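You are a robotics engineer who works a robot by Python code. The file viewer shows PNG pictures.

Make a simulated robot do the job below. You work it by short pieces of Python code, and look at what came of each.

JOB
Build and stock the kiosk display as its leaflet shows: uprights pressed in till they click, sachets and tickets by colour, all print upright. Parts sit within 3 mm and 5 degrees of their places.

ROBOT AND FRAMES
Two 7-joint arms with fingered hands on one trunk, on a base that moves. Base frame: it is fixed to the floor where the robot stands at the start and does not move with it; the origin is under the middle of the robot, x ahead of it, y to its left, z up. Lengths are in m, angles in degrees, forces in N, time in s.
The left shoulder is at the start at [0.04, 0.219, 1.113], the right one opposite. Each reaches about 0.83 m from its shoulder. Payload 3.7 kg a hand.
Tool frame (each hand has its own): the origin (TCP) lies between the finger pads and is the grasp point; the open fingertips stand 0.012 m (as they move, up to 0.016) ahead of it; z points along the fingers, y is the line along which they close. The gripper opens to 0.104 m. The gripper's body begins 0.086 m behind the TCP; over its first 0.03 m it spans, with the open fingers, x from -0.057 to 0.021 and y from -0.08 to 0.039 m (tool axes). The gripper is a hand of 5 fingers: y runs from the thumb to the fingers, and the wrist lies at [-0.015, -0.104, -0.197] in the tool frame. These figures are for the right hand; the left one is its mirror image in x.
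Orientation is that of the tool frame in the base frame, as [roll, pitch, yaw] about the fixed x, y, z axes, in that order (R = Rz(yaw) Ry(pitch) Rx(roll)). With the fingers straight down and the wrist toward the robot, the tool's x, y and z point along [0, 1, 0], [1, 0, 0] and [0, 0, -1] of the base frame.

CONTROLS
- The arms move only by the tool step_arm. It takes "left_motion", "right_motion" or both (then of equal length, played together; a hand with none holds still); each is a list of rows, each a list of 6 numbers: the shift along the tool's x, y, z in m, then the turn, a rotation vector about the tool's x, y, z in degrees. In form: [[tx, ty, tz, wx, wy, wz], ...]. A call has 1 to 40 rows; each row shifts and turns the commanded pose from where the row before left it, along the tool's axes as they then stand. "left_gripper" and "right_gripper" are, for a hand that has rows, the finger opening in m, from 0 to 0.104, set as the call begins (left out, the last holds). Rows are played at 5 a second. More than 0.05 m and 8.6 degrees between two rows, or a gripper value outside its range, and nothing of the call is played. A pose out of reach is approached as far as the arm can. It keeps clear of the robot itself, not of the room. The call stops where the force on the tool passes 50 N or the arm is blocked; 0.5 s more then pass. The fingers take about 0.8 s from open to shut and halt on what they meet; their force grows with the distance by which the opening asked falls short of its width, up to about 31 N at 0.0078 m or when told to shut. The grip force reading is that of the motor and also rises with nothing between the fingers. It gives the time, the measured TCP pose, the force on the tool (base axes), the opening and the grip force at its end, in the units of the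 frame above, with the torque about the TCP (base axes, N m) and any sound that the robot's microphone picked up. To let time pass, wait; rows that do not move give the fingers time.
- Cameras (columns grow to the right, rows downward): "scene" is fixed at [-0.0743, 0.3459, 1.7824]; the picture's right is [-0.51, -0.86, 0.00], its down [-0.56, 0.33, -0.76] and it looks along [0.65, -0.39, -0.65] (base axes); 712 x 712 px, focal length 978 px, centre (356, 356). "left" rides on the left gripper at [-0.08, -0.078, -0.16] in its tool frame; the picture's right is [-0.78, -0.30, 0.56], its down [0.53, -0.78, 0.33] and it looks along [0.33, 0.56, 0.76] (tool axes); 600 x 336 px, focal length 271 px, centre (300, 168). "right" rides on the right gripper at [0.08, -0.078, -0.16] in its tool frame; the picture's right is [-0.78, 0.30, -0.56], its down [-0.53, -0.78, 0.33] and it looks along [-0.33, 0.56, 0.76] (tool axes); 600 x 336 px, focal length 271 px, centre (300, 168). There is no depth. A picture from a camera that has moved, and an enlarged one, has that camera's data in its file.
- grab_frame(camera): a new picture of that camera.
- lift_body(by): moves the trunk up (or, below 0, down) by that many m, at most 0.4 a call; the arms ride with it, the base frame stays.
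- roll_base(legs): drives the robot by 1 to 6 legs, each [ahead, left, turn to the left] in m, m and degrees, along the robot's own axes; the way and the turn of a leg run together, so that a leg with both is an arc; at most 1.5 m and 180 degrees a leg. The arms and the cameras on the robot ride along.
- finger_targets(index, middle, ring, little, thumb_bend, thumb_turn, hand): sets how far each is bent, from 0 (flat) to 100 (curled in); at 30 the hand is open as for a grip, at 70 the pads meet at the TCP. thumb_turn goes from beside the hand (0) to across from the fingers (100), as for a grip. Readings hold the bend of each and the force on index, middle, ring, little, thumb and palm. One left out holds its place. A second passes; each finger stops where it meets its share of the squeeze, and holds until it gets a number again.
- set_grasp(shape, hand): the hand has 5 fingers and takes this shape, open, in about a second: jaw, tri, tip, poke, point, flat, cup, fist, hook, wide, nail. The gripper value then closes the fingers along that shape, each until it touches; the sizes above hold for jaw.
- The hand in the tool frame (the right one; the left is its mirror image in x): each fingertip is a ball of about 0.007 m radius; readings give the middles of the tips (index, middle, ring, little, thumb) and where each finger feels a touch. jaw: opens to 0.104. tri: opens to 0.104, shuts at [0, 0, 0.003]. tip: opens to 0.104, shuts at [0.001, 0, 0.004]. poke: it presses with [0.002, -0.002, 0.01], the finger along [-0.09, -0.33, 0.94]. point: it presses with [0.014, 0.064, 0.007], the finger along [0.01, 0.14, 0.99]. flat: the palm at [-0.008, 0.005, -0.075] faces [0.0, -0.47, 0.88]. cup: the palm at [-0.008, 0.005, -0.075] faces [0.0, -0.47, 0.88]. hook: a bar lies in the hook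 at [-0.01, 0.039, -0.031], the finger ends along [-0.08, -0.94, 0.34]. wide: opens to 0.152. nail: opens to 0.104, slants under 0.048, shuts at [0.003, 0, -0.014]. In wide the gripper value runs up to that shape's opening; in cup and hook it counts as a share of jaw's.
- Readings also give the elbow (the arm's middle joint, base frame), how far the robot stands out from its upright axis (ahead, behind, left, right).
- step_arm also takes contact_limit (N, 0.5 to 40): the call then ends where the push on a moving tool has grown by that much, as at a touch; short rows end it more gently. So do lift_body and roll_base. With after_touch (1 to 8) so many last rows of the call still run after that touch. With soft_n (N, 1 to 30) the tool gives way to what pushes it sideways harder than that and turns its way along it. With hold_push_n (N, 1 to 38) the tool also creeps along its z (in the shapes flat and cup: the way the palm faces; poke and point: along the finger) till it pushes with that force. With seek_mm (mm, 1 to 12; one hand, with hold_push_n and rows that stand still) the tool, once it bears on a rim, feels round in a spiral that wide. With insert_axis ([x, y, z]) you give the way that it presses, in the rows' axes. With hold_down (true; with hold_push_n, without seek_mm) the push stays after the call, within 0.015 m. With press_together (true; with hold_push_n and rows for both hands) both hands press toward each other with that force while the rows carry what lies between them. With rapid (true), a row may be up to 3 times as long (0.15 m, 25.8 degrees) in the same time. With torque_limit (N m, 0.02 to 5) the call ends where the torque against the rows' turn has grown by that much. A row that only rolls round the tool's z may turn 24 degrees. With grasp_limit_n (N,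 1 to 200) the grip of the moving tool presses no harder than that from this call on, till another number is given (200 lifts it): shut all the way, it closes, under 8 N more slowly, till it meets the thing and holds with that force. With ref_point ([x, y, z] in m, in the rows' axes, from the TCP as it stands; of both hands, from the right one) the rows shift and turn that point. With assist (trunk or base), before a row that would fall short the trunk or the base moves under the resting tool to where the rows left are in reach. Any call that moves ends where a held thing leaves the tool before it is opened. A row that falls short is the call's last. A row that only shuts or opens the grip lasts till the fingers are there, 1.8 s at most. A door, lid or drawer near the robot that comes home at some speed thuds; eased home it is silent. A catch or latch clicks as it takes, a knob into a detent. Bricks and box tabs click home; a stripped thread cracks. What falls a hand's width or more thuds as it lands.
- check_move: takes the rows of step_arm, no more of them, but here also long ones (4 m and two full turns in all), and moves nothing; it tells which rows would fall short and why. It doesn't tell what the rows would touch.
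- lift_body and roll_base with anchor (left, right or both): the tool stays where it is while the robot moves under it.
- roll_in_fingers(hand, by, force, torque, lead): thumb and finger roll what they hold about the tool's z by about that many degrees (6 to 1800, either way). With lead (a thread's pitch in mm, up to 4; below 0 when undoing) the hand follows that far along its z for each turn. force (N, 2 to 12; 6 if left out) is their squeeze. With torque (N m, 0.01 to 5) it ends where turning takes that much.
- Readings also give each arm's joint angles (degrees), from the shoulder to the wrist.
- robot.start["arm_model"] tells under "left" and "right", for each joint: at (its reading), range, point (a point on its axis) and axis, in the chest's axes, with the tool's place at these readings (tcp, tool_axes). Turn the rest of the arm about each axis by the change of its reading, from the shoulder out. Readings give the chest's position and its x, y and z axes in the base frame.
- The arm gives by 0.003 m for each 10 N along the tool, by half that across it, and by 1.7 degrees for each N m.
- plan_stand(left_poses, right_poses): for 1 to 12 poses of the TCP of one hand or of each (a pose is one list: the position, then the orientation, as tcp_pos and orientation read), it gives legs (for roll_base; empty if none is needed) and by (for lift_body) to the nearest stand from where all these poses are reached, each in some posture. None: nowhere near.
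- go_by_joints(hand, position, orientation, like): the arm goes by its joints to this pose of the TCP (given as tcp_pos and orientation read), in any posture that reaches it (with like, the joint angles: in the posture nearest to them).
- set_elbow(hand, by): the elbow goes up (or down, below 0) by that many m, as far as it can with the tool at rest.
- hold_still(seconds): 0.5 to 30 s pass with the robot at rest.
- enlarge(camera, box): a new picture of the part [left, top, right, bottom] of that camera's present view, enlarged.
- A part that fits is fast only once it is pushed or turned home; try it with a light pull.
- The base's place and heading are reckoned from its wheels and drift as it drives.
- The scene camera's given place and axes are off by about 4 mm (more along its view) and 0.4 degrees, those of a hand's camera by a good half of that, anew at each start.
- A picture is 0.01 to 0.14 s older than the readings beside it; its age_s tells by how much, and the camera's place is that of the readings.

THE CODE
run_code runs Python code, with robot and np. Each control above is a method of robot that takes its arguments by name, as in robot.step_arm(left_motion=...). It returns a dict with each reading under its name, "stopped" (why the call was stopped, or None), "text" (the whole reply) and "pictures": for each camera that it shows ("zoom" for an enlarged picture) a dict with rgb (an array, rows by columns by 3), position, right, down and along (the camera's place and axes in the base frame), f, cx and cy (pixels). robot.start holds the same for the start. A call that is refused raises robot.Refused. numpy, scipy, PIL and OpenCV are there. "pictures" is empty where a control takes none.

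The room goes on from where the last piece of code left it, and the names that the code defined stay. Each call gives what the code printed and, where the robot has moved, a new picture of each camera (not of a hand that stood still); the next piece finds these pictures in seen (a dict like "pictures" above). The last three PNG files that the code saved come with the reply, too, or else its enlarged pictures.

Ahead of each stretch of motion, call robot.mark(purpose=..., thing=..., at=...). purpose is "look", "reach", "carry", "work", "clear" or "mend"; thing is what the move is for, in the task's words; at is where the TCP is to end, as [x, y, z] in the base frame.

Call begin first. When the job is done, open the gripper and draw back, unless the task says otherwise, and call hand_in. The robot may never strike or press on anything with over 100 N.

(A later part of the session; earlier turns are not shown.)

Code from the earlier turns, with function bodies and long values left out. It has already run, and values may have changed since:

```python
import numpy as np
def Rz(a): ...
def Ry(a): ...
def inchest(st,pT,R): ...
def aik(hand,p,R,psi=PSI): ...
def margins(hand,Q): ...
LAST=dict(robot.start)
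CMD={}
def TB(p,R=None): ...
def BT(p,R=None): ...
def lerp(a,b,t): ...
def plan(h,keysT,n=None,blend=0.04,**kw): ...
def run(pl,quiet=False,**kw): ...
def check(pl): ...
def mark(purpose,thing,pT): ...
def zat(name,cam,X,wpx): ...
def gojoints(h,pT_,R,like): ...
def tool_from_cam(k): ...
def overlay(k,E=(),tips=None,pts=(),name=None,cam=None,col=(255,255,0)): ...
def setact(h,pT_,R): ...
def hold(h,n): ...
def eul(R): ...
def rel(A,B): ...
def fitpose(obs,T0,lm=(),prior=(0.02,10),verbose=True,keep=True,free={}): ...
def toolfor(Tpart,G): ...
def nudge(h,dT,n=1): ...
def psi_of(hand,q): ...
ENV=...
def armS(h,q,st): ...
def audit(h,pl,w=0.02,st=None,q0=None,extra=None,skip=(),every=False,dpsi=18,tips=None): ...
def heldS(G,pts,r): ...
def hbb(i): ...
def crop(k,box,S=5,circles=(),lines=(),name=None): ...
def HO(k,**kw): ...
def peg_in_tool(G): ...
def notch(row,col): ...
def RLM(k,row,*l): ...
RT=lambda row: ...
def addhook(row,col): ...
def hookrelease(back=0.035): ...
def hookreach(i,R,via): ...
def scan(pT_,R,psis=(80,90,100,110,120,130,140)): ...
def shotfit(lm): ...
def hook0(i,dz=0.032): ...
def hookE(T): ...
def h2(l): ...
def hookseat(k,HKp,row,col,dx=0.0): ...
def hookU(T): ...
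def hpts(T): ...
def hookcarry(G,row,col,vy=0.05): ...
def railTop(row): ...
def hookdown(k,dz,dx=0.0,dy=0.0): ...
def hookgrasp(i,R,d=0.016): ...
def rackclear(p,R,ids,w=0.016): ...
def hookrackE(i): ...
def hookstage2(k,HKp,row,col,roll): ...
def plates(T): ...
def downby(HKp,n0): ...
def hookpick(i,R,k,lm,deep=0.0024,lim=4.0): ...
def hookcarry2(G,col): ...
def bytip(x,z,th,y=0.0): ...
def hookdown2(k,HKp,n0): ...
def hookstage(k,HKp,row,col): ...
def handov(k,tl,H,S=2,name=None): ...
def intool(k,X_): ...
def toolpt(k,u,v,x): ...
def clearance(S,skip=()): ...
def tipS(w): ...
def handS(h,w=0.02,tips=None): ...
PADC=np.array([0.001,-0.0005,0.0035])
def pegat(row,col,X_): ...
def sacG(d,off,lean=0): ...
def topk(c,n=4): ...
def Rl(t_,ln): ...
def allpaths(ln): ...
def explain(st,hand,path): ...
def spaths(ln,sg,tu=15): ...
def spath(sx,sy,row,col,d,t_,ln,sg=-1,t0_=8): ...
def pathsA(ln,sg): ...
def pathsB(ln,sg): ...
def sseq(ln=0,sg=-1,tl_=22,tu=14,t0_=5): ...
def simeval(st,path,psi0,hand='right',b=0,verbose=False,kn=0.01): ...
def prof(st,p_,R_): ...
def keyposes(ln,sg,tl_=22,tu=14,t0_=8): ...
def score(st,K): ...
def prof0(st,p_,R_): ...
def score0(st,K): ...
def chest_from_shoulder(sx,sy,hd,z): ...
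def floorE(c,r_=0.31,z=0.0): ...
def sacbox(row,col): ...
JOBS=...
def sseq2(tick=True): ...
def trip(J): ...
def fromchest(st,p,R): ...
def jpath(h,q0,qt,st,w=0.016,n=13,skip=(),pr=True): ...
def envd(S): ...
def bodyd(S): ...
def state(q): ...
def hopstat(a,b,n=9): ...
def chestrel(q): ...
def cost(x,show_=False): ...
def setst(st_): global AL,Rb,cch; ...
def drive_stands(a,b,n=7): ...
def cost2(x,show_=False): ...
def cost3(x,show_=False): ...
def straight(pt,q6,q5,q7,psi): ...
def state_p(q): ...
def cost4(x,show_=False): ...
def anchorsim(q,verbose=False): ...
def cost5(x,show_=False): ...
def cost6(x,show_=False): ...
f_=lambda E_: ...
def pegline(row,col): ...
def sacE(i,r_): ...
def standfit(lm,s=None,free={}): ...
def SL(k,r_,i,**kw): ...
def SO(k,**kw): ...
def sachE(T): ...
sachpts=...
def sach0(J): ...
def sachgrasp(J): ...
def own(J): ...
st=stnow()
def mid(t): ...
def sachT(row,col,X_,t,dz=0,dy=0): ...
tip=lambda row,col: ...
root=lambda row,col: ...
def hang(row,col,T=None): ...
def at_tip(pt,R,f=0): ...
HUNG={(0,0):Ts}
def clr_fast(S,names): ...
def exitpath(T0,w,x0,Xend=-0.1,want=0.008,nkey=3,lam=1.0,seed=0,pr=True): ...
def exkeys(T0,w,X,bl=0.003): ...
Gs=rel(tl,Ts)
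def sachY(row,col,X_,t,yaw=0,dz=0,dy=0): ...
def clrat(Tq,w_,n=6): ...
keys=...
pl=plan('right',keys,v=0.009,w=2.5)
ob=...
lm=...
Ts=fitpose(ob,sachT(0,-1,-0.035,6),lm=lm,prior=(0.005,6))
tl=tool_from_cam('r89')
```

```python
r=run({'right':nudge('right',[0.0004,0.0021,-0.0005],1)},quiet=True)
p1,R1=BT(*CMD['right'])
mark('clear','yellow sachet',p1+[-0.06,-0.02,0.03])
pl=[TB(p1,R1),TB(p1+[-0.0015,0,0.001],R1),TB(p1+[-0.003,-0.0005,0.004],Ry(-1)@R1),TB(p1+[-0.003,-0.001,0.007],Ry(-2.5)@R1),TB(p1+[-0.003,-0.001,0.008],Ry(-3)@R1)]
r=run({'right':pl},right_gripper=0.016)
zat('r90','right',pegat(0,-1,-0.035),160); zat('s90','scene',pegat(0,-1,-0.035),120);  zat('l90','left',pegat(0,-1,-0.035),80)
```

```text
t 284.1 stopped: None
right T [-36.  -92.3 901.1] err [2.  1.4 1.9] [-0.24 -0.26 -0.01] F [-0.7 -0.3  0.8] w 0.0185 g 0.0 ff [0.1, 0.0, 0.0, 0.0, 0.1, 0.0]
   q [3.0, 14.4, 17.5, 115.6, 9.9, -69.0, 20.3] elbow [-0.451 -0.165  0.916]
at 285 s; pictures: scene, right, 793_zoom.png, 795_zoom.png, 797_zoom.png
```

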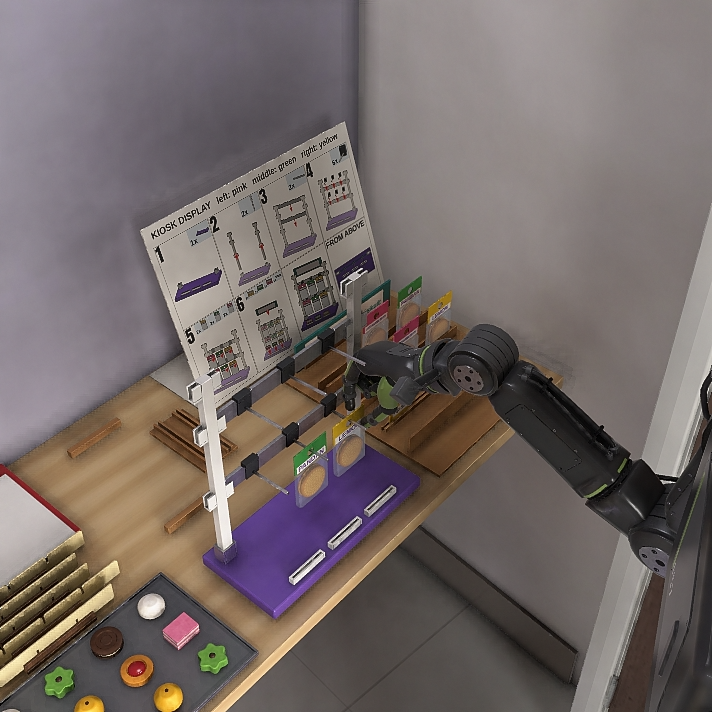

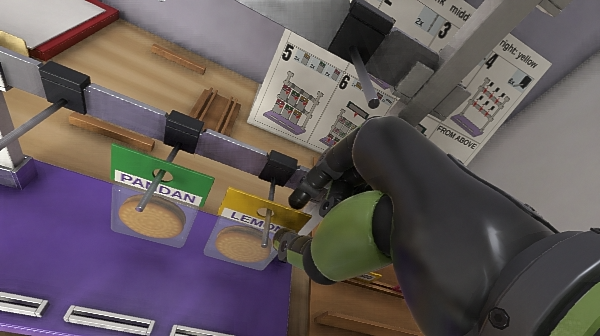

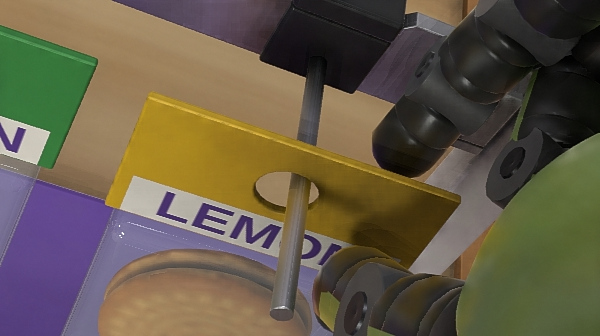

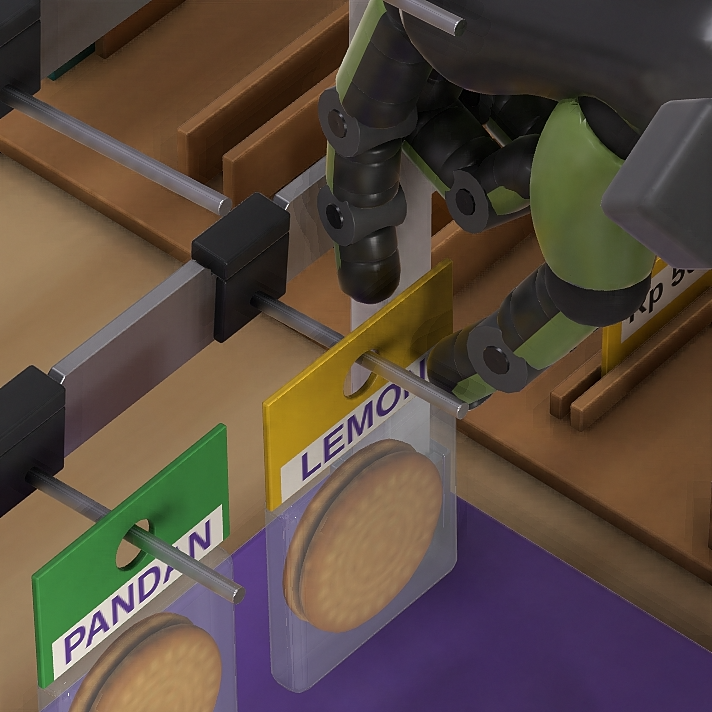

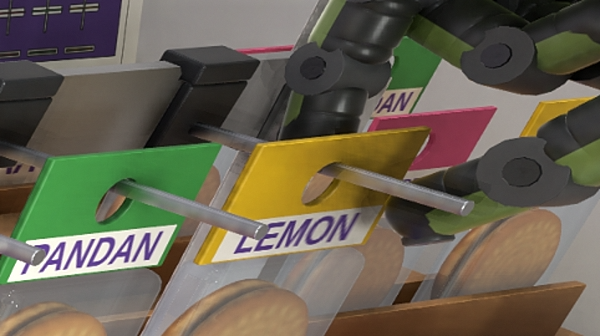

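```python
ob=SO('r90',TL=(148,98),BL=(106,205),lTL=(133,177),lBL=(120,210),H=(286,192),TR=(460,202))+SO('s90',TL=(268,404),TR=(453,261),BL=(272,510),H=(361,373),lTL=(281,467),lBL=(281,503))+SO('l90',TL=(261,145),TR=(431,128),BL=(198,266),H=(322,184),lTL=(230,221),lBL=(211,263),lTR=(384,206),lBR=(361,241))
lm=[('r90',tip(0,-1),282,313),('s90',tip(0,-1),462,408),('l90',tip(0,-1),469,207),('l90',tip(0,0),262,232),('s90',tip(0,0),238,595),('r90',root(0,-1),317,60),('s90',root(0,-1),257,299),('l90',root(0,-1),195,131),('s90',root(0,0),32,475)]
Ts=fitpose(ob,sachT(0,-1,-0.035,0),lm=lm,prior=(0.005,6))
print('hole - peg line',(Ts[0]-pegat(0,-1,Ts[0][0]))*1000)
tl=tool_from_cam('r90'); setact('right',*tl); FT=np.array(LAST['right_fingertips'])
ix=tl[0]+tl[1]@FT[0]; print('index',ix*1000,'in card',Ts[1].T@(ix-Ts[0])*1000, FT[0])
def hung(row,col,T):
    HUNG[(row,col)]=T; c=T[0]*1000
    ENV['sc%d%+d'%(row,col)]=([c[0]-1.5,c[1]-30,c[2]-19.4],[c[0]+1.5,c[1]+30,c[2]+12.8]); ENV['sb%d%+d'%(row,col)]=([c[0]-8,c[1]-28.5,c[2]-79],[c[0]+5,c[1]+28.5,c[2]-19.4])
hung(0,-1,Ts)
K=exitpath(tl,0.0185,[[1,-3,8,4,0,0],[-2,-6,22,10,0,0],[-25,-10,24,12,0,0],[-62,-15,20,12,0,0]],Xend=-0.085)
```

```text
fit p [-36.1 -71.6 896.6] eul [-1.56  1.54 -1.5 ] rms 1.9 sd [0.18 0.2  0.23] [0.23 0.38 0.21] {}
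    ('r90', '-1,cw,-cd', 106, 205) [-0.6 -4.3]
    ('r90', '-1,lw,-cd', 120, 210) [ 0.8 -4.5]
    ('l90', '-1,cw,-cd', 198, 266) [ 4.6 -1.5]
    ('r90', [-5.0, -72.9, 898.0], 317, 60) [-0.7  4.3]
hole - peg line [ 0.      0.9574 -3.8269]
index [-20.5911 -92.8535 900.267 ] in card [ 15.9048 -20.9136   3.5205] [0.0014 0.0154 0.0039]
[[ -2.4  -0.2  21.6  -4.2  -2.4   4.6]
 [ -2.8  -5.6  36.1   3.2  -0.4   2.5]
 [-26.1 -10.1  30.    9.   -0.1   0.5]
 [-57.6 -14.4  21.   11.4   0.    0.1]]
{'upR': (11, np.float64(9.0)), 'railLo': (7, np.float64(10.9)), 'railUp': (20, np.float64(10.3)), 'hk0-1': (9, np.float64(10.8)), 'upRp0': (7, np.float64(11.6)), 'upRp1': (15, np.float64(7.8)), 'sc0-1': (6, np.float64(7.0)), 'pg0-1': (7, np.float64(9.8))}
at 285 s; pictures: none, as the robot has not moved
```

```python
J=JOBS[2]; g,Rg=sachgrasp(J); g1=g+[0.0003,-0.001,-0.001]
EX=exkeys(tl,0.0185,[[-0.5,-1,10,1],[-2,-3,23,3],[-25,-8,25,8]])
A=(np.array([-0.075,-0.118,0.925]),Rl(22,10))
pl=plan('right',EX+[A],slow_start=0.06,w=5); print(len(pl))
qe=audit('right',pl,w=0.0185,dpsi=3,every=True)
for B,nm in (((g1+[0,0,0.045],Rg),'pre'),((g1+[-0.01,0.005,0.06],Rl(4,9)),'pre+'),((g1+[-0.04,0.02,0.065],Rl(6,9)),'pre++')):
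    for ps in (-12,-6,0,6):
        qt=aik('right',*inchest(st,*B),np.radians([ps]))[0][0,0]; hs=hopstat(qe,qt)
        print(nm,ps,qt.astype(int),round(margins('right',qt)),jpath('right',qe,qt,st,pr=False),{k:round(v*1000) for k,v in hs.items() if k!='P'},round(clearance(armS('right',qt,st))['door']*1000))
```

```text
6
0 [-0.037 -0.093  0.903] [  2  14  17 115   9 -68  20] 7 29
1 [-0.038 -0.094  0.914] [  2  14  18 116  10 -68  20] 7 27
2 [-0.05  -0.098  0.922] [ -1  13  19 121  10 -64  20] 8 23
3 [-0.066 -0.107  0.923] [ -6  15  21 123  14 -60  18] 11 20
4 [-0.073 -0.115  0.925] [ -8  19  22 124  20 -60  16] 15 20
5 [-0.075 -0.118  0.925] [ -9  20  22 124  22 -60  15] 17 20
audit: joint margin (20, 3) end q [ -9  20  22 124  22 -60  15] psi 17 {'hand/sc0-1': (6, 0), 'hand/pg0-1': (8, 0), 'hand/railLo': (8, 0), 'hand/upRp0': (8, 0), 'hand/hk0-1': (9, 0), 'hand/upR': (11, 1)}
pre -12 [ 34  36  39  54  27 -73 -28] 42 (16, 'c11') {'len': 257, 'dev': 12, 'sink': 0, 'env': 13, 'body': 128} 50
pre -6 [ 32  38  35  54  32 -71 -26] 43 (14, 'c11') {'len': 259, 'dev': 18, 'sink': 2, 'env': 12, 'body': 128} 39
pre 0 [ 30  40  30  54  36 -70 -23] 45 (11, 'c11') {'len': 262, 'dev': 25, 'sink': 4, 'env': 11, 'body': 128} 27
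pre 6 [ 29  42  26  54  41 -68 -21] 47 (9, 'c11') {'len': 266, 'dev': 31, 'sink': 8, 'env': 8, 'body': 128} 16
pre+ -12 [ 31  34  41  62  28 -76 -27] 39 (21, 'upRp0') {'len': 246, 'dev': 11, 'sink': 2, 'env': 15, 'body': 128} 53
pre+ -6 [ 28  36  37  62  32 -74 -24] 41 (17, 'upRp0') {'len': 248, 'dev': 17, 'sink': 5, 'env': 15, 'body': 128} 40
pre+ 0 [ 26  39  33  62  37 -72 -21] 42 (15, 'upRp0') {'len': 250, 'dev': 22, 'sink': 9, 'env': 15, 'body': 128} 28
pre+ 6 [ 24  41  29  62  41 -70 -19] 45 (13, 'upRp0') {'len': 253, 'dev': 28, 'sink': 12, 'env': 15, 'body': 128} 15
pre++ -12 [ 24  29  45  76  29 -80 -25] 35 (25, 'sc0-1') {'len': 217, 'dev': 8, 'sink': 1, 'env': 21, 'body': 128} 54
pre++ -6 [ 21  32  42  76  33 -78 -22] 37 (23, 'upRp0') {'len': 218, 'dev': 12, 'sink': 3, 'env': 21, 'body': 128} 42
pre++ 0 [ 18  35  38  76  37 -75 -18] 39 (22, 'upRp0') {'len': 220, 'dev': 16, 'sink': 7, 'env': 21, 'body': 128} 30
pre++ 6 [ 16  37  35  76  41 -73 -15] 42 (18, 'door') {'len': 222, 'dev': 20, 'sink': 10, 'env': 10, 'body': 128} 18
at 285 s; pictures: none, as the robot has not moved
```

```python
pl=plan('right',EX+[A],slow_start=0.09,w=5)
mark('clear','yellow sachet',A[0])
r=run({'right':pl},right_gripper=0.016); q0=np.array(LAST['right_joint angles']); print(psi_of('right',q0))
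B=(g1+[-0.035,0.012,0.062],Rl(6,9)); qB=aik('right',*inchest(st,*B),np.radians([-8]))[0][0,0]
wc=jpath('right',q0,qB,st,pr=False); print(wc)
if wc[0]>=16:
    mark('reach','pink sachet',g1)
    gojoints('right',*B,qB); print(psi_of('right',LAST['right_joint angles']))
    zat('r91','right',sach0(J)[0],130); overlay('r91',sachE(sach0(J)))
    zat('s91','scene',pegat(0,-1,-0.035)+[0,0.03,-0.02],130); overlay('s91',sachE(HUNG[(0,-1)])+sachE(HUNG[(0,0)]))
    pl=plan('right',[(g1+[0,0,0.046],Rg,0.014),(g1,Rg)],slow_end=0.06); print(len(pl))
    audit('right',pl,w=0.016,dpsi=3,every=True)
```

```text
t 286.3 stopped: None
right T [ -73.6 -118.8  925.2] err [ 1.4 -0.8  0.2] [-0.15 -0.2   0.15] F [-1.1  0.9 -0.1] w 0.0185 g 0.0 ff [0.0, 0.1, 0.0, 0.0, 0.1, 0.0]
   q [-9.6, 20.0, 23.4, 124.8, 22.5, -61.0, 14.0] elbow [-0.502 -0.219  0.93 ]
15.838585278348877
(24, 'upRp0')
t 289.1 stopped: None
right T [  25.8 -321.8  904.3] err [0.3 0.4 0.4] [-0.25  0.07 -0.27] F [-0.7 -0.8  0.2] w 0.0185 g 0.1 ff [0.1, 0.0, 0.1, 0.0, 0.0, 0.0]
   q [22.3, 33.4, 42.3, 74.1, 33.6, -77.2, -23.2] elbow [-0.342 -0.233  0.991]
-6.21258803105464
6
0 [ 0.037 -0.326  0.899] [ 25  35  40  67  33 -75 -24] -6 39
1 [ 0.058 -0.333  0.885] [ 31  37  36  55  32 -71 -26] -7 43
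2 [ 0.061 -0.334  0.865] [ 32  37  35  51  32 -68 -28] -7 46
3 [ 0.061 -0.334  0.852] [ 32  37  35  48  32 -66 -30] -7 47
4 [ 0.061 -0.334  0.844] [ 32  37  36  47  32 -65 -30] -7 46
5 [ 0.061 -0.334  0.842] [ 32  37  35  47  32 -64 -31] -7 45
audit: joint margin (39, 0) end q [ 32  37  35  47  32 -64 -31] psi -7 {'hand/b11': (3, 5), 'hand/c11': (5, 2), 'hand/c12': (9, 5), 'hand/c21': (22, 5), 'hand/b21': (31, 5), 'hand/b12': (32, 5)}
at 289 s; pictures: scene, right, ov_r91.png, ov_s91.png
```

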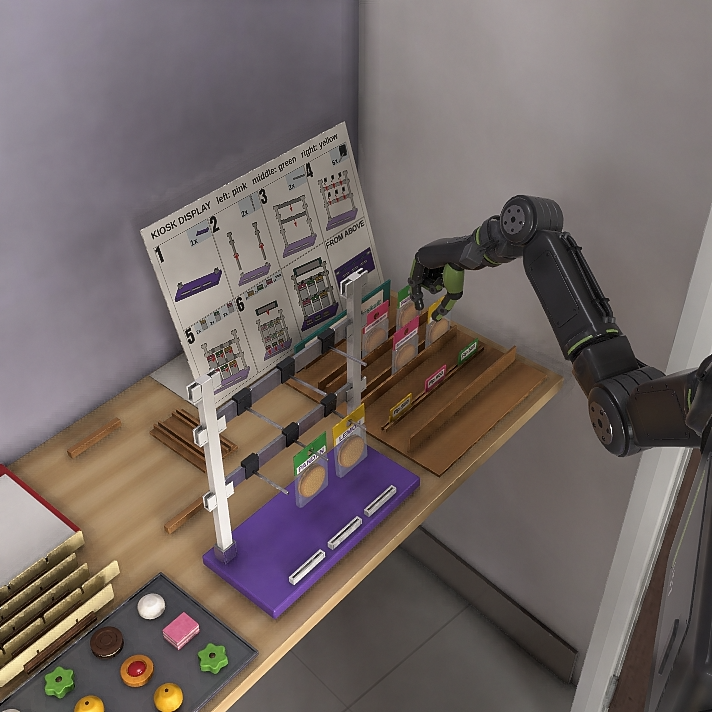

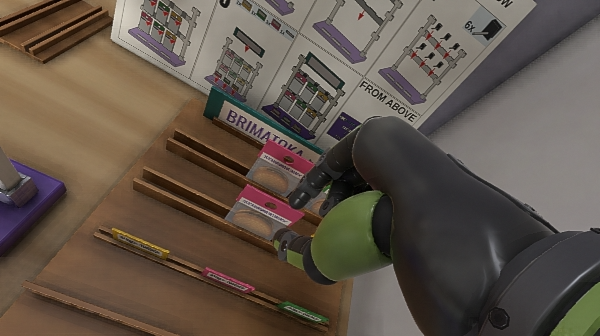

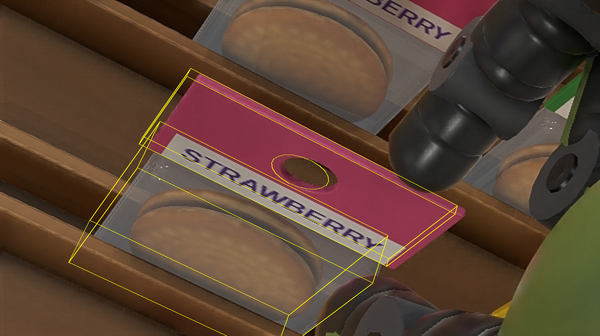

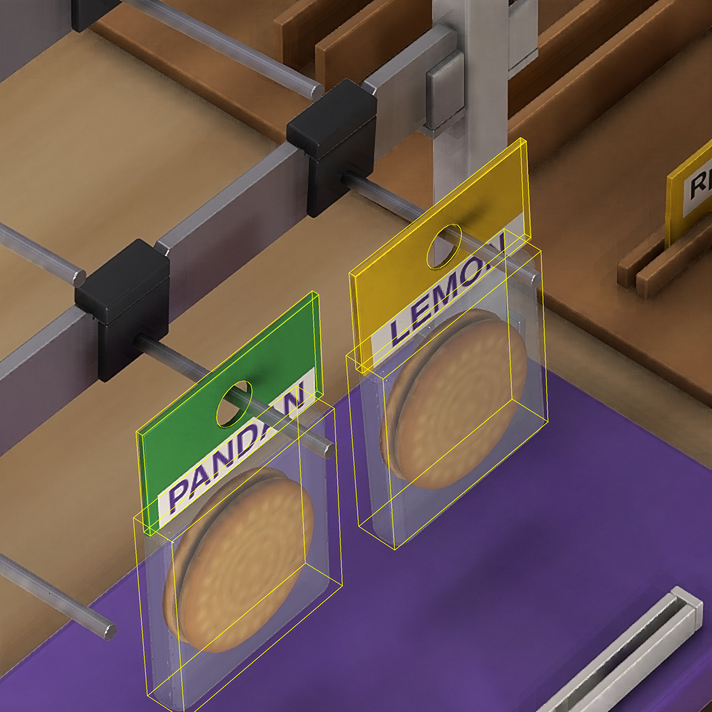

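```python
g1=g+[0.0008,-0.0012,-0.001]
pl=plan('right',[(g1+[0,0,0.048],Rg,0.012),(g1,Rg)],slow_end=0.06)
mark('reach','pink sachet',g1)
r=run({'right':pl},quiet=True)
r=run({'right':hold('right',5)},right_gripper=0.0,grasp_limit_n=4)
zat('r92','right',sach0(J)[0],160); zat('s92','scene',sach0(J)[0],100)
```

```text
t 292.7 stopped: None
right T [  60.8 -334.4  842.5] err [-0.2  0.   0.6] [0.31 0.03 0.05] F [ 0.5 -0.7  1.5] w 0.0 g 4.2 ff [6.3, 0.0, 0.0, 0.0, 6.1, 0.0]
   q [31.8, 37.2, 36.4, 48.6, 33.0, -65.6, -30.6] elbow [-0.309 -0.238  1.023]
right_touch [[0.0018, -0.0021, 0.0049], None, None, None, [-0.0001, -0.0036, 0.0033]]
at 293 s; pictures: scene, right, 809_zoom.png, 811_zoom.png
```

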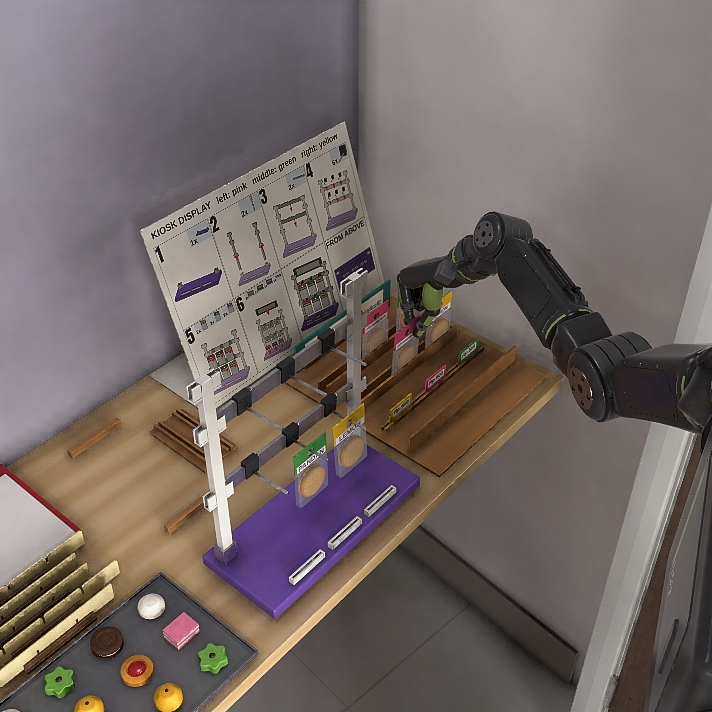

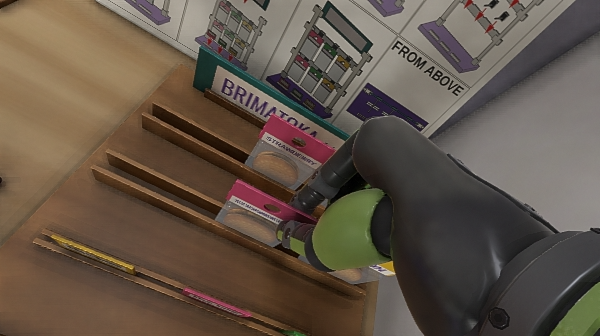

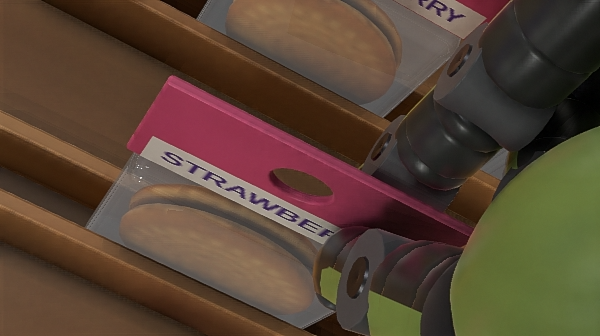

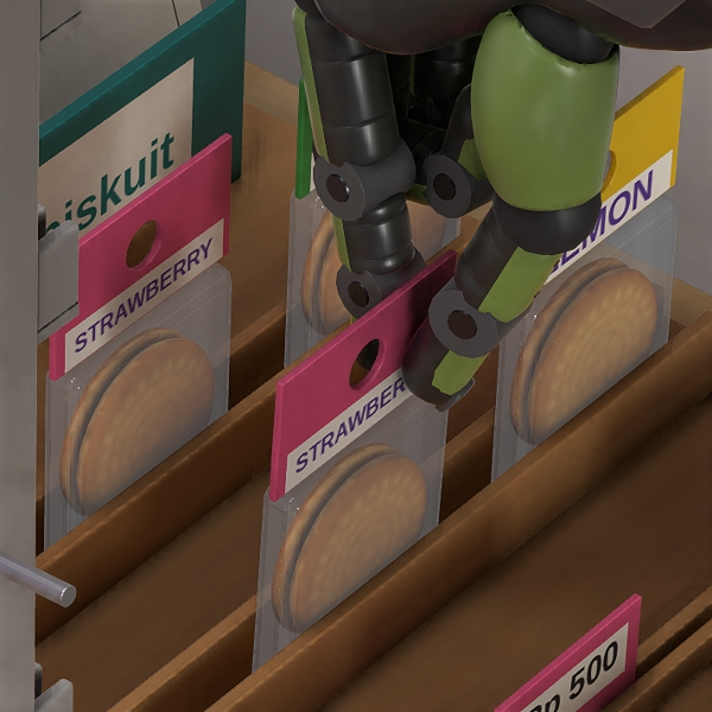

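```python
ob=SO('r92',TL=(169,82),BL=(127,148),lTL=(154,137),lBL=(141,157),H=(302,185))+SO('s92',TL=(282,384),TR=(456,253),BL=(277,500),H=(367,363),lTL=(288,455),lBL=(286,491))
Ts=fitpose(ob,sach0(J),prior=(0.003,2.0))
tl=tool_from_cam('r92'); padc=Ts[1].T@(tl[0]+tl[1]@PADC-Ts[0]); print(tl[0]*1000,'pad in card',padc*1000)
for k in own(J): ENV.pop(k,None)
Gn=(PADC-Gs[1]@np.array([0.0005,padc[1],padc[2]]),Gs[1]); HSs=heldS(Gn,sachpts,0.001)
p0,R0=BT(*CMD['right'])
Tp=toolfor(sachT(0,1,-0.078,14),Gn); print(Tp[0],eul(Tp[1]))
Rm=Rl(18,9)
keys=[(p0+[0,0,0.054],R0,0.014),([0.02,-0.29,0.900],lerp((p0,R0),(p0,Rm),0.35)[1],0.04),([-0.06,-0.205,0.900],lerp((p0,R0),(p0,Rm),0.85)[1],0.05),([-0.104,-0.11,0.900],Rm,0.05),([-0.104,0.02,0.899],Tp[1],0.03),Tp]
pl=plan('right',keys,slow_end=0.04,slow_start=0.08); print(len(pl))
audit('right',pl,w=0.002,extra=HSs,dpsi=3,every=True,skip=('slot1','rack','table'))
check({'right':pl})
for t_ in (14,12,9,6):
    Tq=toolfor(sachY(0,1,-0.0352,t_,-1,dz=-0.003),Gn); print(t_,eul(Tq[1]))
    for w_ in (0.002,0.016): print('    ',w_,clrat(Tq,w_))
```

```text
fit p [  59.1 -316.3  847.5] eul [ 0.22 -0.44  0.18] rms 0.8 sd [0.62 0.8  0.84] [0.39 0.48 0.4 ] {}
[  60.716  -335.3318  842.3112] pad in card [  1.1426 -17.4968  -8.4318]
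[-0.0763  0.0522  0.8992] [159.79 -12.09  87.07]
19
0 [ 0.061 -0.334  0.845] [ 32  37  35  47  32 -65 -30] -7 46
1 [ 0.061 -0.334  0.855] [ 32  37  35  49  32 -66 -29] -7 47
2 [ 0.061 -0.334  0.869] [ 32  38  35  51  32 -69 -28] -7 46
3 [ 0.06  -0.333  0.889] [ 32  38  35  54  32 -72 -26] -6 43
4 [ 0.043 -0.314  0.898] [ 25  34  38  67  32 -74 -22] -5 40
5 [ 0.019 -0.289  0.899] [ 18  29  41  81  33 -76 -19] -5 39
6 [-0.005 -0.263  0.9  ] [ 13  23  42  91  32 -76 -17] -5 39
7 [-0.029 -0.238  0.9  ] [  8  18  43 101  32 -76 -15] -5 39
8 [-0.051 -0.21   0.9  ] [  5  13  43 109  30 -75 -14] -6 35
9 [-0.07  -0.181  0.9  ] [  2   8  41 116  28 -73 -12] -7 28
10 [-0.086 -0.149  0.9  ] [  0   3  38 121  24 -72 -11] -8 23
11 [-0.097 -0.116  0.9  ] [ -1  -1  34 125  19 -71  -9] -10 19
12 [-0.103 -0.081  0.9  ] [ -1  -6  29 127  12 -69  -7] -14 16
13 [-0.104 -0.046  0.9  ] [ -1 -12  25 128   4 -66  -5] -18 11
14 [-0.104 -0.011  0.899] [ -1 -17  20 127  -3 -63  -2] -23 5
15 [-0.098  0.023  0.899] [  0 -22  16 125 -10 -59   0] -27 1
16 [-0.085  0.043  0.899] [  2 -23  14 121 -14 -58   2] -28 -1
17 [-0.078  0.05   0.899] [  3 -23  14 119 -16 -58   3] -27 0
18 [-0.076  0.052  0.899] [  3 -22  13 119 -16 -58   4] -27 0
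audit: joint margin (-1, 16) end q [  3 -22  13 119 -16 -58   4] psi -27 {'held/pg0+1': (8, 18), 'hand/pg0+1': (9, 18), 'hand/c12': (12, 0), 'held/sb0+0': (19, 17), 'hand/pg0-1': (20, 12), 'hand/pg0+0': (22, 14)}
{'right': 19} every row is in reach
14 [159.79 -12.09  86.07]
     0.002 {'pg0+1': 7, 'sc0+0': 9, 'railLo': 12, 'hk0+1': 12, 'pg1+0': 17, 'pg0+0': 19}
     0.016 {'railLo': 7, 'pg0+1': 7, 'hk0+1': 8, 'sc0+0': 9, 'pg1+0': 17, 'pg0+0': 19}
12 [161.83 -11.98  85.64]
     0.002 {'pg0+1': 7, 'sc0+0': 9, 'railLo': 11, 'hk0+1': 11, 'pg1+0': 15, 'pg0+0': 20}
     0.016 {'railLo': 6, 'pg0+1': 7, 'hk0+1': 7, 'sc0+0': 9, 'pg1+0': 15, 'pg0+0': 20}
9 [164.89 -11.79  85.01]
     0.002 {'pg0+1': 8, 'sc0+0': 9, 'railLo': 10, 'hk0+1': 10, 'pg1+0': 12, 'pg0+0': 20}
     0.016 {'railLo': 5, 'pg0+1': 7, 'hk0+1': 7, 'sc0+0': 9, 'pg1+0': 12, 'pg0+0': 20}
6 [167.94 -11.56  84.39]
     0.002 {'pg0+1': 8, 'railLo': 8, 'sc0+0': 8, 'pg1+0': 9, 'hk0+1': 9, 'railUp': 18}
     0.016 {'railLo': 4, 'hk0+1': 6, 'pg0+1': 7, 'sc0+0': 8, 'pg1+0': 9, 'railUp': 18}
at 293 s; pictures: scene
```

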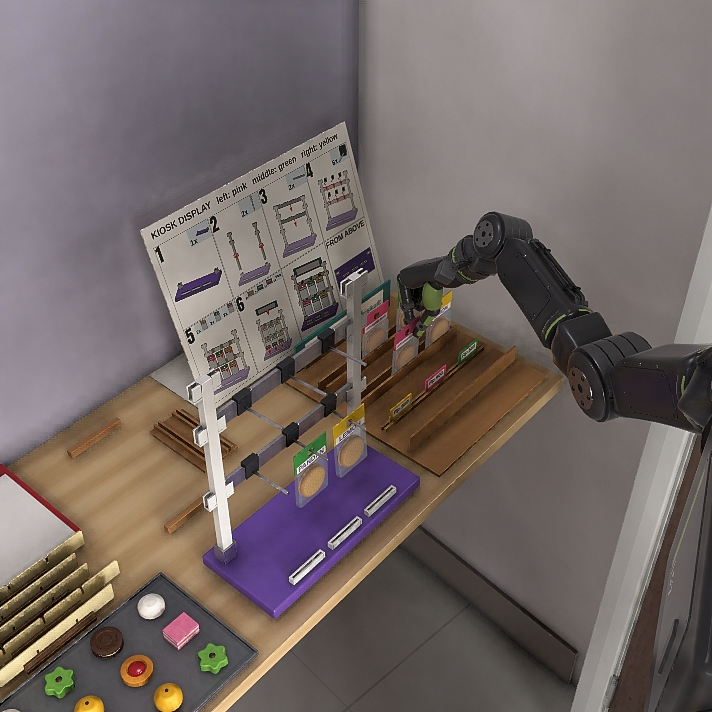

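```python
mark('carry','pink sachet',toolfor(sachT(0,1,-0.0352,7),Gn)[0])
r=run({'right':pl}); print(psi_of('right',LAST['right_joint angles']))
zat('r93','right',pegat(0,1,-0.06),200); zat('s93','scene',pegat(0,1,-0.06),120);  zat('l93','left',pegat(0,1,-0.06),100)
```

```text
t 297.4 stopped: None
right T [-77.7  52.4 898.2] err [-1.4  0.1 -1. ] [-0.09  0.02  0.1 ] F [0.1 0.2 0.2] w 0.0 g 4.2 ff [5.5, 0.1, 0.0, 0.1, 5.6, 0.1]
   q [3.1, 13.2, -11.6, 120.0, -15.3, -69.6, 46.0] elbow [-0.455 -0.152  0.914]
right_touch [[0.0017, -0.0008, 0.0049], None, None, None, [0.0012, -0.0029, 0.0033]]
16.873172531221662
at 297 s; pictures: scene, right, 817_zoom.png, 819_zoom.png, 821_zoom.png
```

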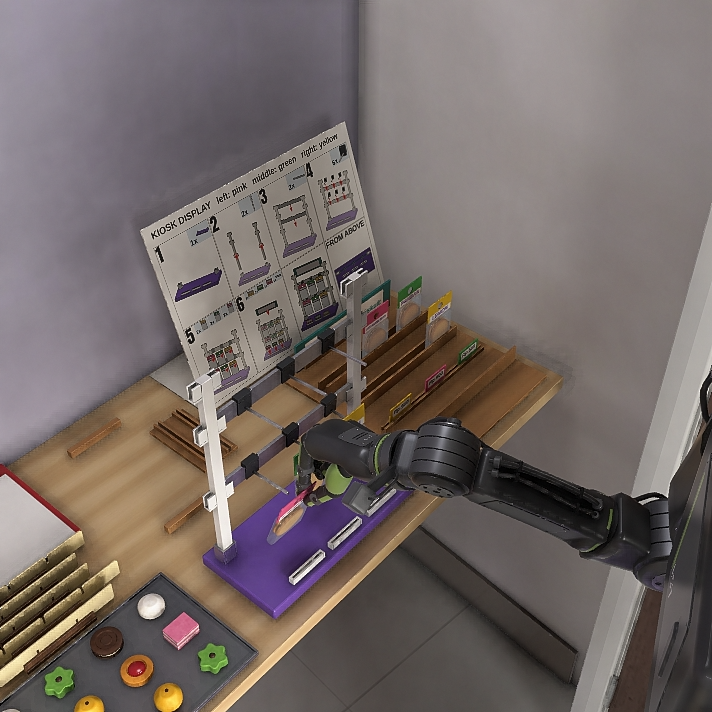

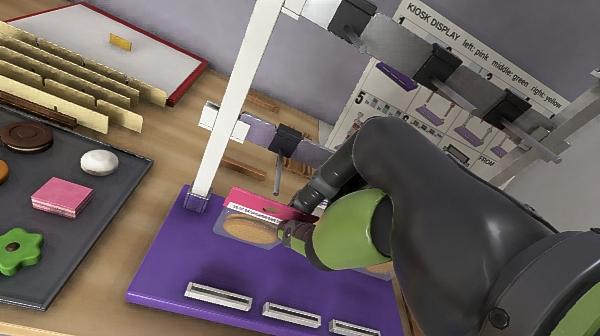

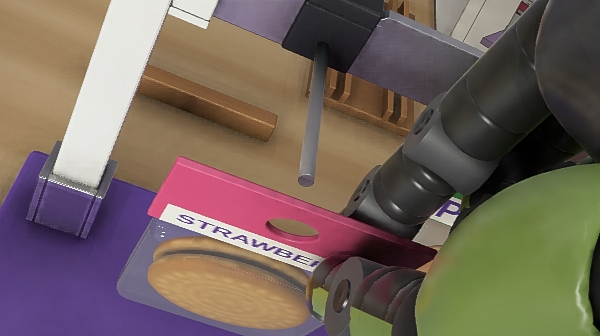

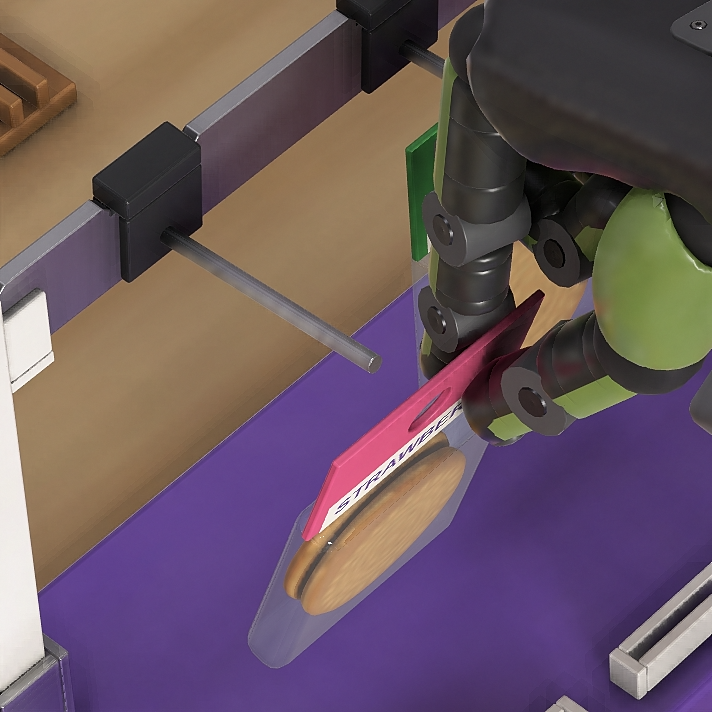

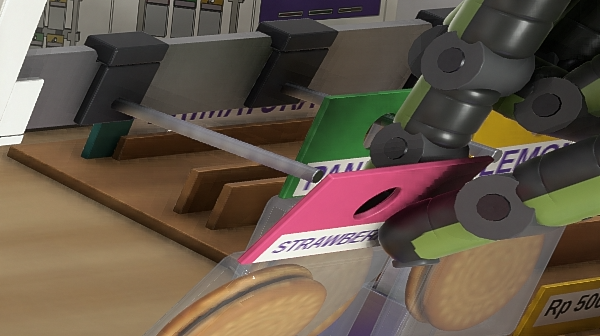

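```python
ob=SO('r93',TL=(178,161),BL=(148,213),lTL=(168,204),lBL=(159,219),H=(293,229),TR=(436,256))+SO('s93',TL=(337,463),TR=(545,293),BL=(309,541),H=(430,410),lTL=(328,505),lBL=(320,533))+SO('l93',TL=(333,179),TR=(496,157),BL=(245,264),H=(377,204),lTL=(281,235),lBL=(252,262))
lm=[('r93',tip(0,1),306,180),('s93',tip(0,1),375,364),('l93',tip(0,1),318,176),('r93',root(0,1),323,46),('s93',root(0,1),168,235),('l93',root(0,1),116,105),('s93',root(0,0),406,47),('l93',root(0,0),283,88)]
Ts=fitpose(ob,sachT(0,1,-0.078,15),lm=lm,prior=(0.005,6))
print('hole - peg line',(Ts[0]-pegat(0,1,Ts[0][0]))*1000)
tl=tool_from_cam('r93'); Gs=rel(tl,Ts); setact('right',*tl); print(Gs[0]*1000,Ts[1].T@(tl[0]+tl[1]@PADC-Ts[0])*1000)
for k in ('r93','s93','l93'): overlay(k,sachE(Ts)+[pegline(0,1)])
for t_ in (14,12,10,8):
    Tq=toolfor(sachY(0,1,-0.0345,t_,-0.5,dz=-0.003),Gs); print(t_,eul(Tq[1]))
    for w_ in (0.002,0.017): print('    ',w_,clrat(Tq,w_))
```

```text
fit p [-80.5  72.4 903.6] eul [  0.12 -17.9   -0.26] rms 1.1 sd [0.23 0.22 0.31] [0.3  0.42 0.28] {}
hole - peg line [ 0.      0.9819 -0.6621]
[20.0279 -3.3173 -2.8581] [  1.1417 -17.7572  -9.6851]
14 [163.84 -11.86  86.17]
     0.002 {'sc0+0': 8, 'railLo': 8, 'pg0+1': 8, 'hk0+1': 9, 'pg1+0': 12, 'pg0+0': 19}
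     0.017 {'railLo': 2, 'hk0+1': 5, 'pg0+1': 7, 'sc0+0': 8, 'pg1+0': 12, 'pg0+0': 19}
12 [165.88 -11.74  85.76]
     0.002 {'railLo': 7, 'sc0+0': 8, 'hk0+1': 8, 'pg0+1': 8, 'pg1+0': 11, 'hk0+0': 19}
     0.017 {'railLo': 2, 'hk0+1': 5, 'pg0+1': 7, 'sc0+0': 8, 'pg1+0': 11, 'hk0+0': 19}
10 [167.92 -11.6   85.34]
     0.002 {'railLo': 6, 'hk0+1': 7, 'sc0+0': 7, 'pg1+0': 8, 'pg0+1': 8, 'railUp': 17}
     0.017 {'railLo': 1, 'hk0+1': 4, 'pg0+1': 7, 'sc0+0': 7, 'pg1+0': 8, 'railUp': 17}
8 [169.95 -11.45  84.94]
     0.002 {'railLo': 5, 'pg1+0': 5, 'hk0+1': 7, 'sc0+0': 7, 'pg0+1': 8, 'railUp': 14}
     0.017 {'railLo': 0, 'hk0+1': 4, 'pg1+0': 5, 'sc0+0': 7, 'pg0+1': 7, 'railUp': 14}
at 297 s; pictures: ov_r93.png, ov_s93.png, ov_l93.png
```

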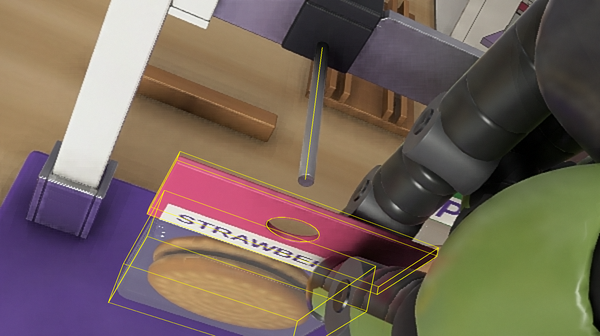

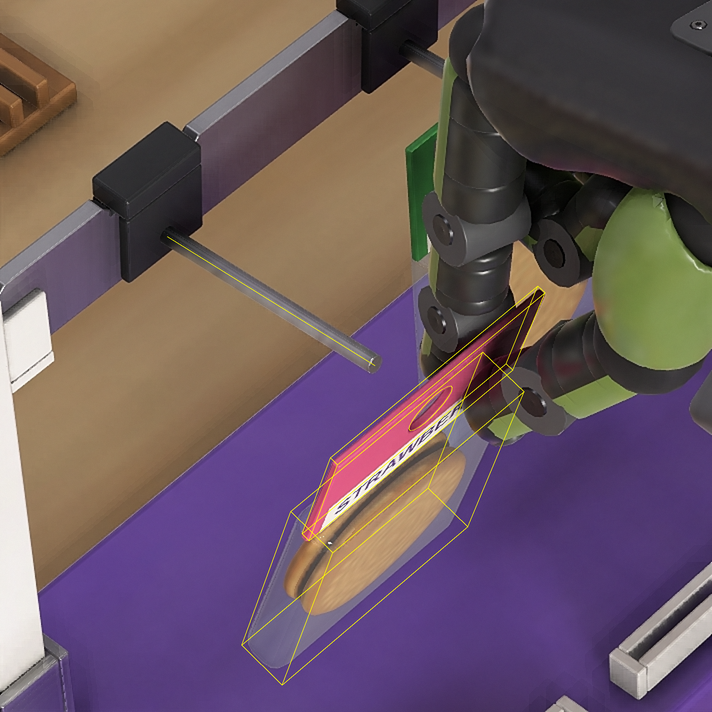

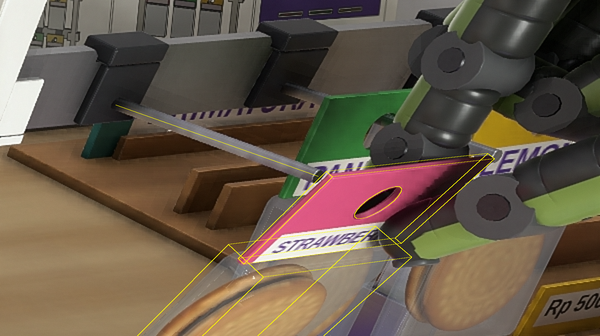

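```python
keys=[(*toolfor(sachY(0,1,-0.071,17.5,-0.3,dz=0.0002),Gs),0.003),(*toolfor(sachY(0,1,-0.060,16,-0.5,dz=0.0002),Gs),0.004),(*toolfor(sachY(0,1,-0.041,11.5,-1.5,dz=-0.0003),Gs),0.004),toolfor(sachY(0,1,-0.0352,11,-1.5,dz=-0.0031),Gs)]
pl=plan('right',keys,v=0.009,w=2.5); print(len(pl))
audit('right',pl,w=0.002,dpsi=4,extra=heldS(Gs,sachpts,0.0),skip=())
mark('carry','pink sachet',keys[-1][0])
r=run({'right':pl},contact_limit=3.5)
zat('r94','right',pegat(0,1,-0.035),160); zat('s94','scene',pegat(0,1,-0.035),120);  zat('l94','left',pegat(0,1,-0.035),100)
```

```text
7
audit: joint margin (25, 0) end q [ 13  14  -9 108  -7 -74  43] psi 17 {'held/pg0+1': (2, 2), 'hand/railLo': (7, 6), 'hand/sc0+0': (7, 6), 'hand/pg0+1': (8, 6), 'hand/hk0+1': (8, 6), 'hand/pg1+0': (10, 5)}
t 299.8 stopped: None
right T [-31.8  50.4 893.1] err [ 1.3 -1.2  1.7] [-0.39 -0.16 -0.23] F [ 0.5 -0.5  1. ] w 0.0 g 4.7 ff [5.4, 0.1, 0.1, 0.0, 5.3, 0.1]
   q [13.4, 13.0, -9.2, 109.4, -7.9, -74.6, 42.7] elbow [-0.404 -0.131  0.926]
right_touch [[0.0008, -0.0008, 0.0038], None, None, None, [0.0016, -0.0026, 0.0035]]
at 300 s; pictures: scene, right, 825_zoom.png, 827_zoom.png, 829_zoom.png
```

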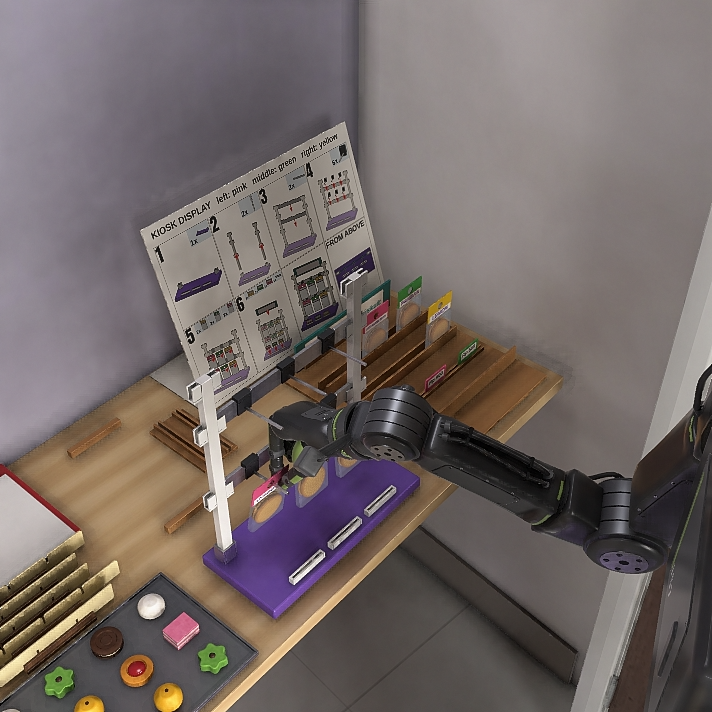

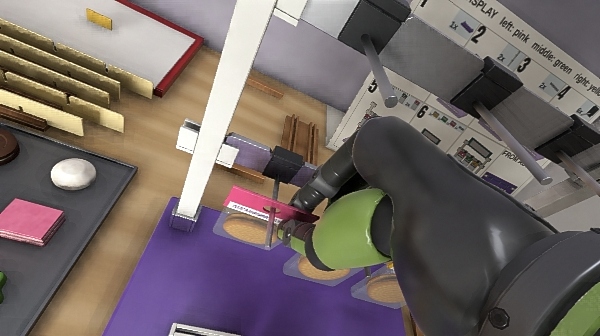

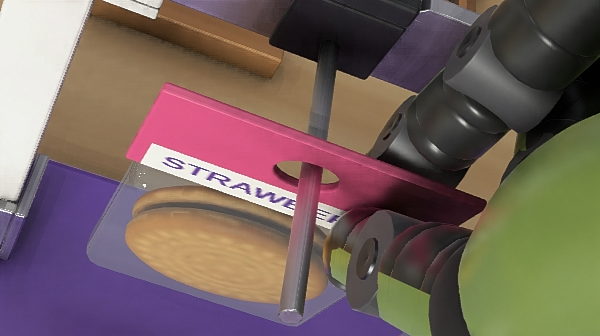

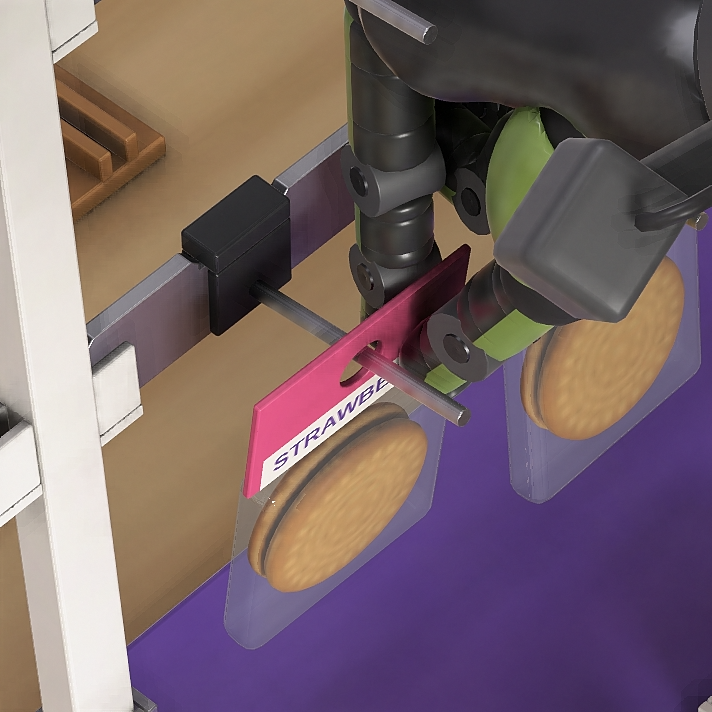

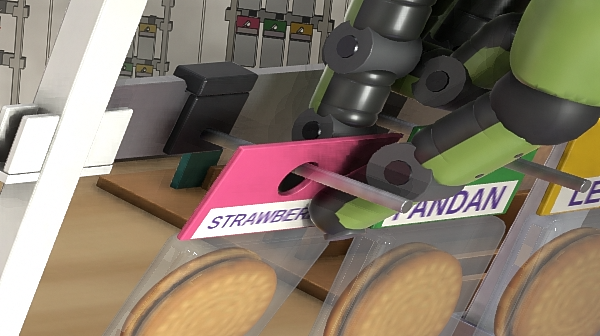

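```python
ob=SO('r94',TL=(165,89),BL=(127,157),lTL=(152,144),lBL=(140,164),H=(307,175),TR=(485,206))+SO('s94',TL=(259,407),TR=(471,247),BL=(249,497),H=(360,365),lTL=(264,460),lBL=(260,490))+SO('l94',TL=(242,149),TR=(403,135),BL=(182,240),H=(299,178),lTL=(211,209),lBL=(190,239))
lm=[('r94',tip(0,1),290,317),('s94',tip(0,1),464,418),('l94',tip(0,1),406,208),('r94',root(0,1),330,44),('s94',root(0,1),258,289),('l94',root(0,1),204,136),('l94',tip(0,0),504,None)][:-1]
Ts=fitpose(ob,sachT(0,1,-0.035,11),lm=lm,prior=(0.005,6))
print('hole - peg line',(Ts[0]-pegat(0,1,Ts[0][0]))*1000)
tl=tool_from_cam('r94'); setact('right',*tl); print(clrat(tl,0.016))
```

```text
fit p [-34.4  70.7 897.9] eul [ -0.08 -10.33  -1.51] rms 1.1 sd [0.25 0.21 0.34] [0.3  0.41 0.3 ] {}
hole - peg line [ 0.     -0.4066 -2.6145]
{'railLo': 2, 'hk0+1': 6, 'pg0+1': 7, 'sc0+0': 8, 'pg1+0': 10, 'railUp': 18}
at 300 s; pictures: none, as the robot has not moved
```

```python
p1,R1=BT(*CMD['right'])
mark('clear','pink sachet',p1+[-0.06,-0.02,0.03])
pl=[TB(p1+[-0.0005,0,-0.0005],R1),TB(p1+[-0.002,0,0.0005],R1),TB(p1+[-0.0035,-0.0005,0.003],Ry(-1.5)@R1),TB(p1+[-0.004,-0.001,0.007],Ry(-4)@R1),TB(p1+[-0.004,-0.001,0.008],Ry(-5)@R1)]
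audit('right',pl,w=0.016,dpsi=2)
r=run({'right':pl},right_gripper=0.015)
zat('r95','right',pegat(0,1,-0.035),160); zat('s95','scene',pegat(0,1,-0.035),120);  zat('l95','left',pegat(0,1,-0.035),100)
```

```text
audit: joint margin (32, 3) end q [ 10  13 -10 111 -11 -70  45] psi 17 {'hand/railLo': (3, 0), 'hand/hk0+1': (6, 0), 'hand/sc0+0': (7, 0), 'hand/pg0+1': (7, 0), 'hand/pg1+0': (9, 3), 'hand/pg0+0': (19, 0)}
t 301.8 stopped: None
right T [-35.2  49.8 900.1] err [ 1.6 -0.5  0.4] [ 0.19  0.1  -0.  ] F [-1.  -0.2  0.8] w 0.0135 g 0.0 ff [0.0, 0.0, 0.0, 0.1, 0.0, 0.0]
   q [10.4, 13.1, -9.5, 112.3, -11.4, -70.5, 44.3] elbow [-0.418 -0.137  0.923]
at 302 s; pictures: scene, right, 833_zoom.png, 835_zoom.png, 837_zoom.png
```

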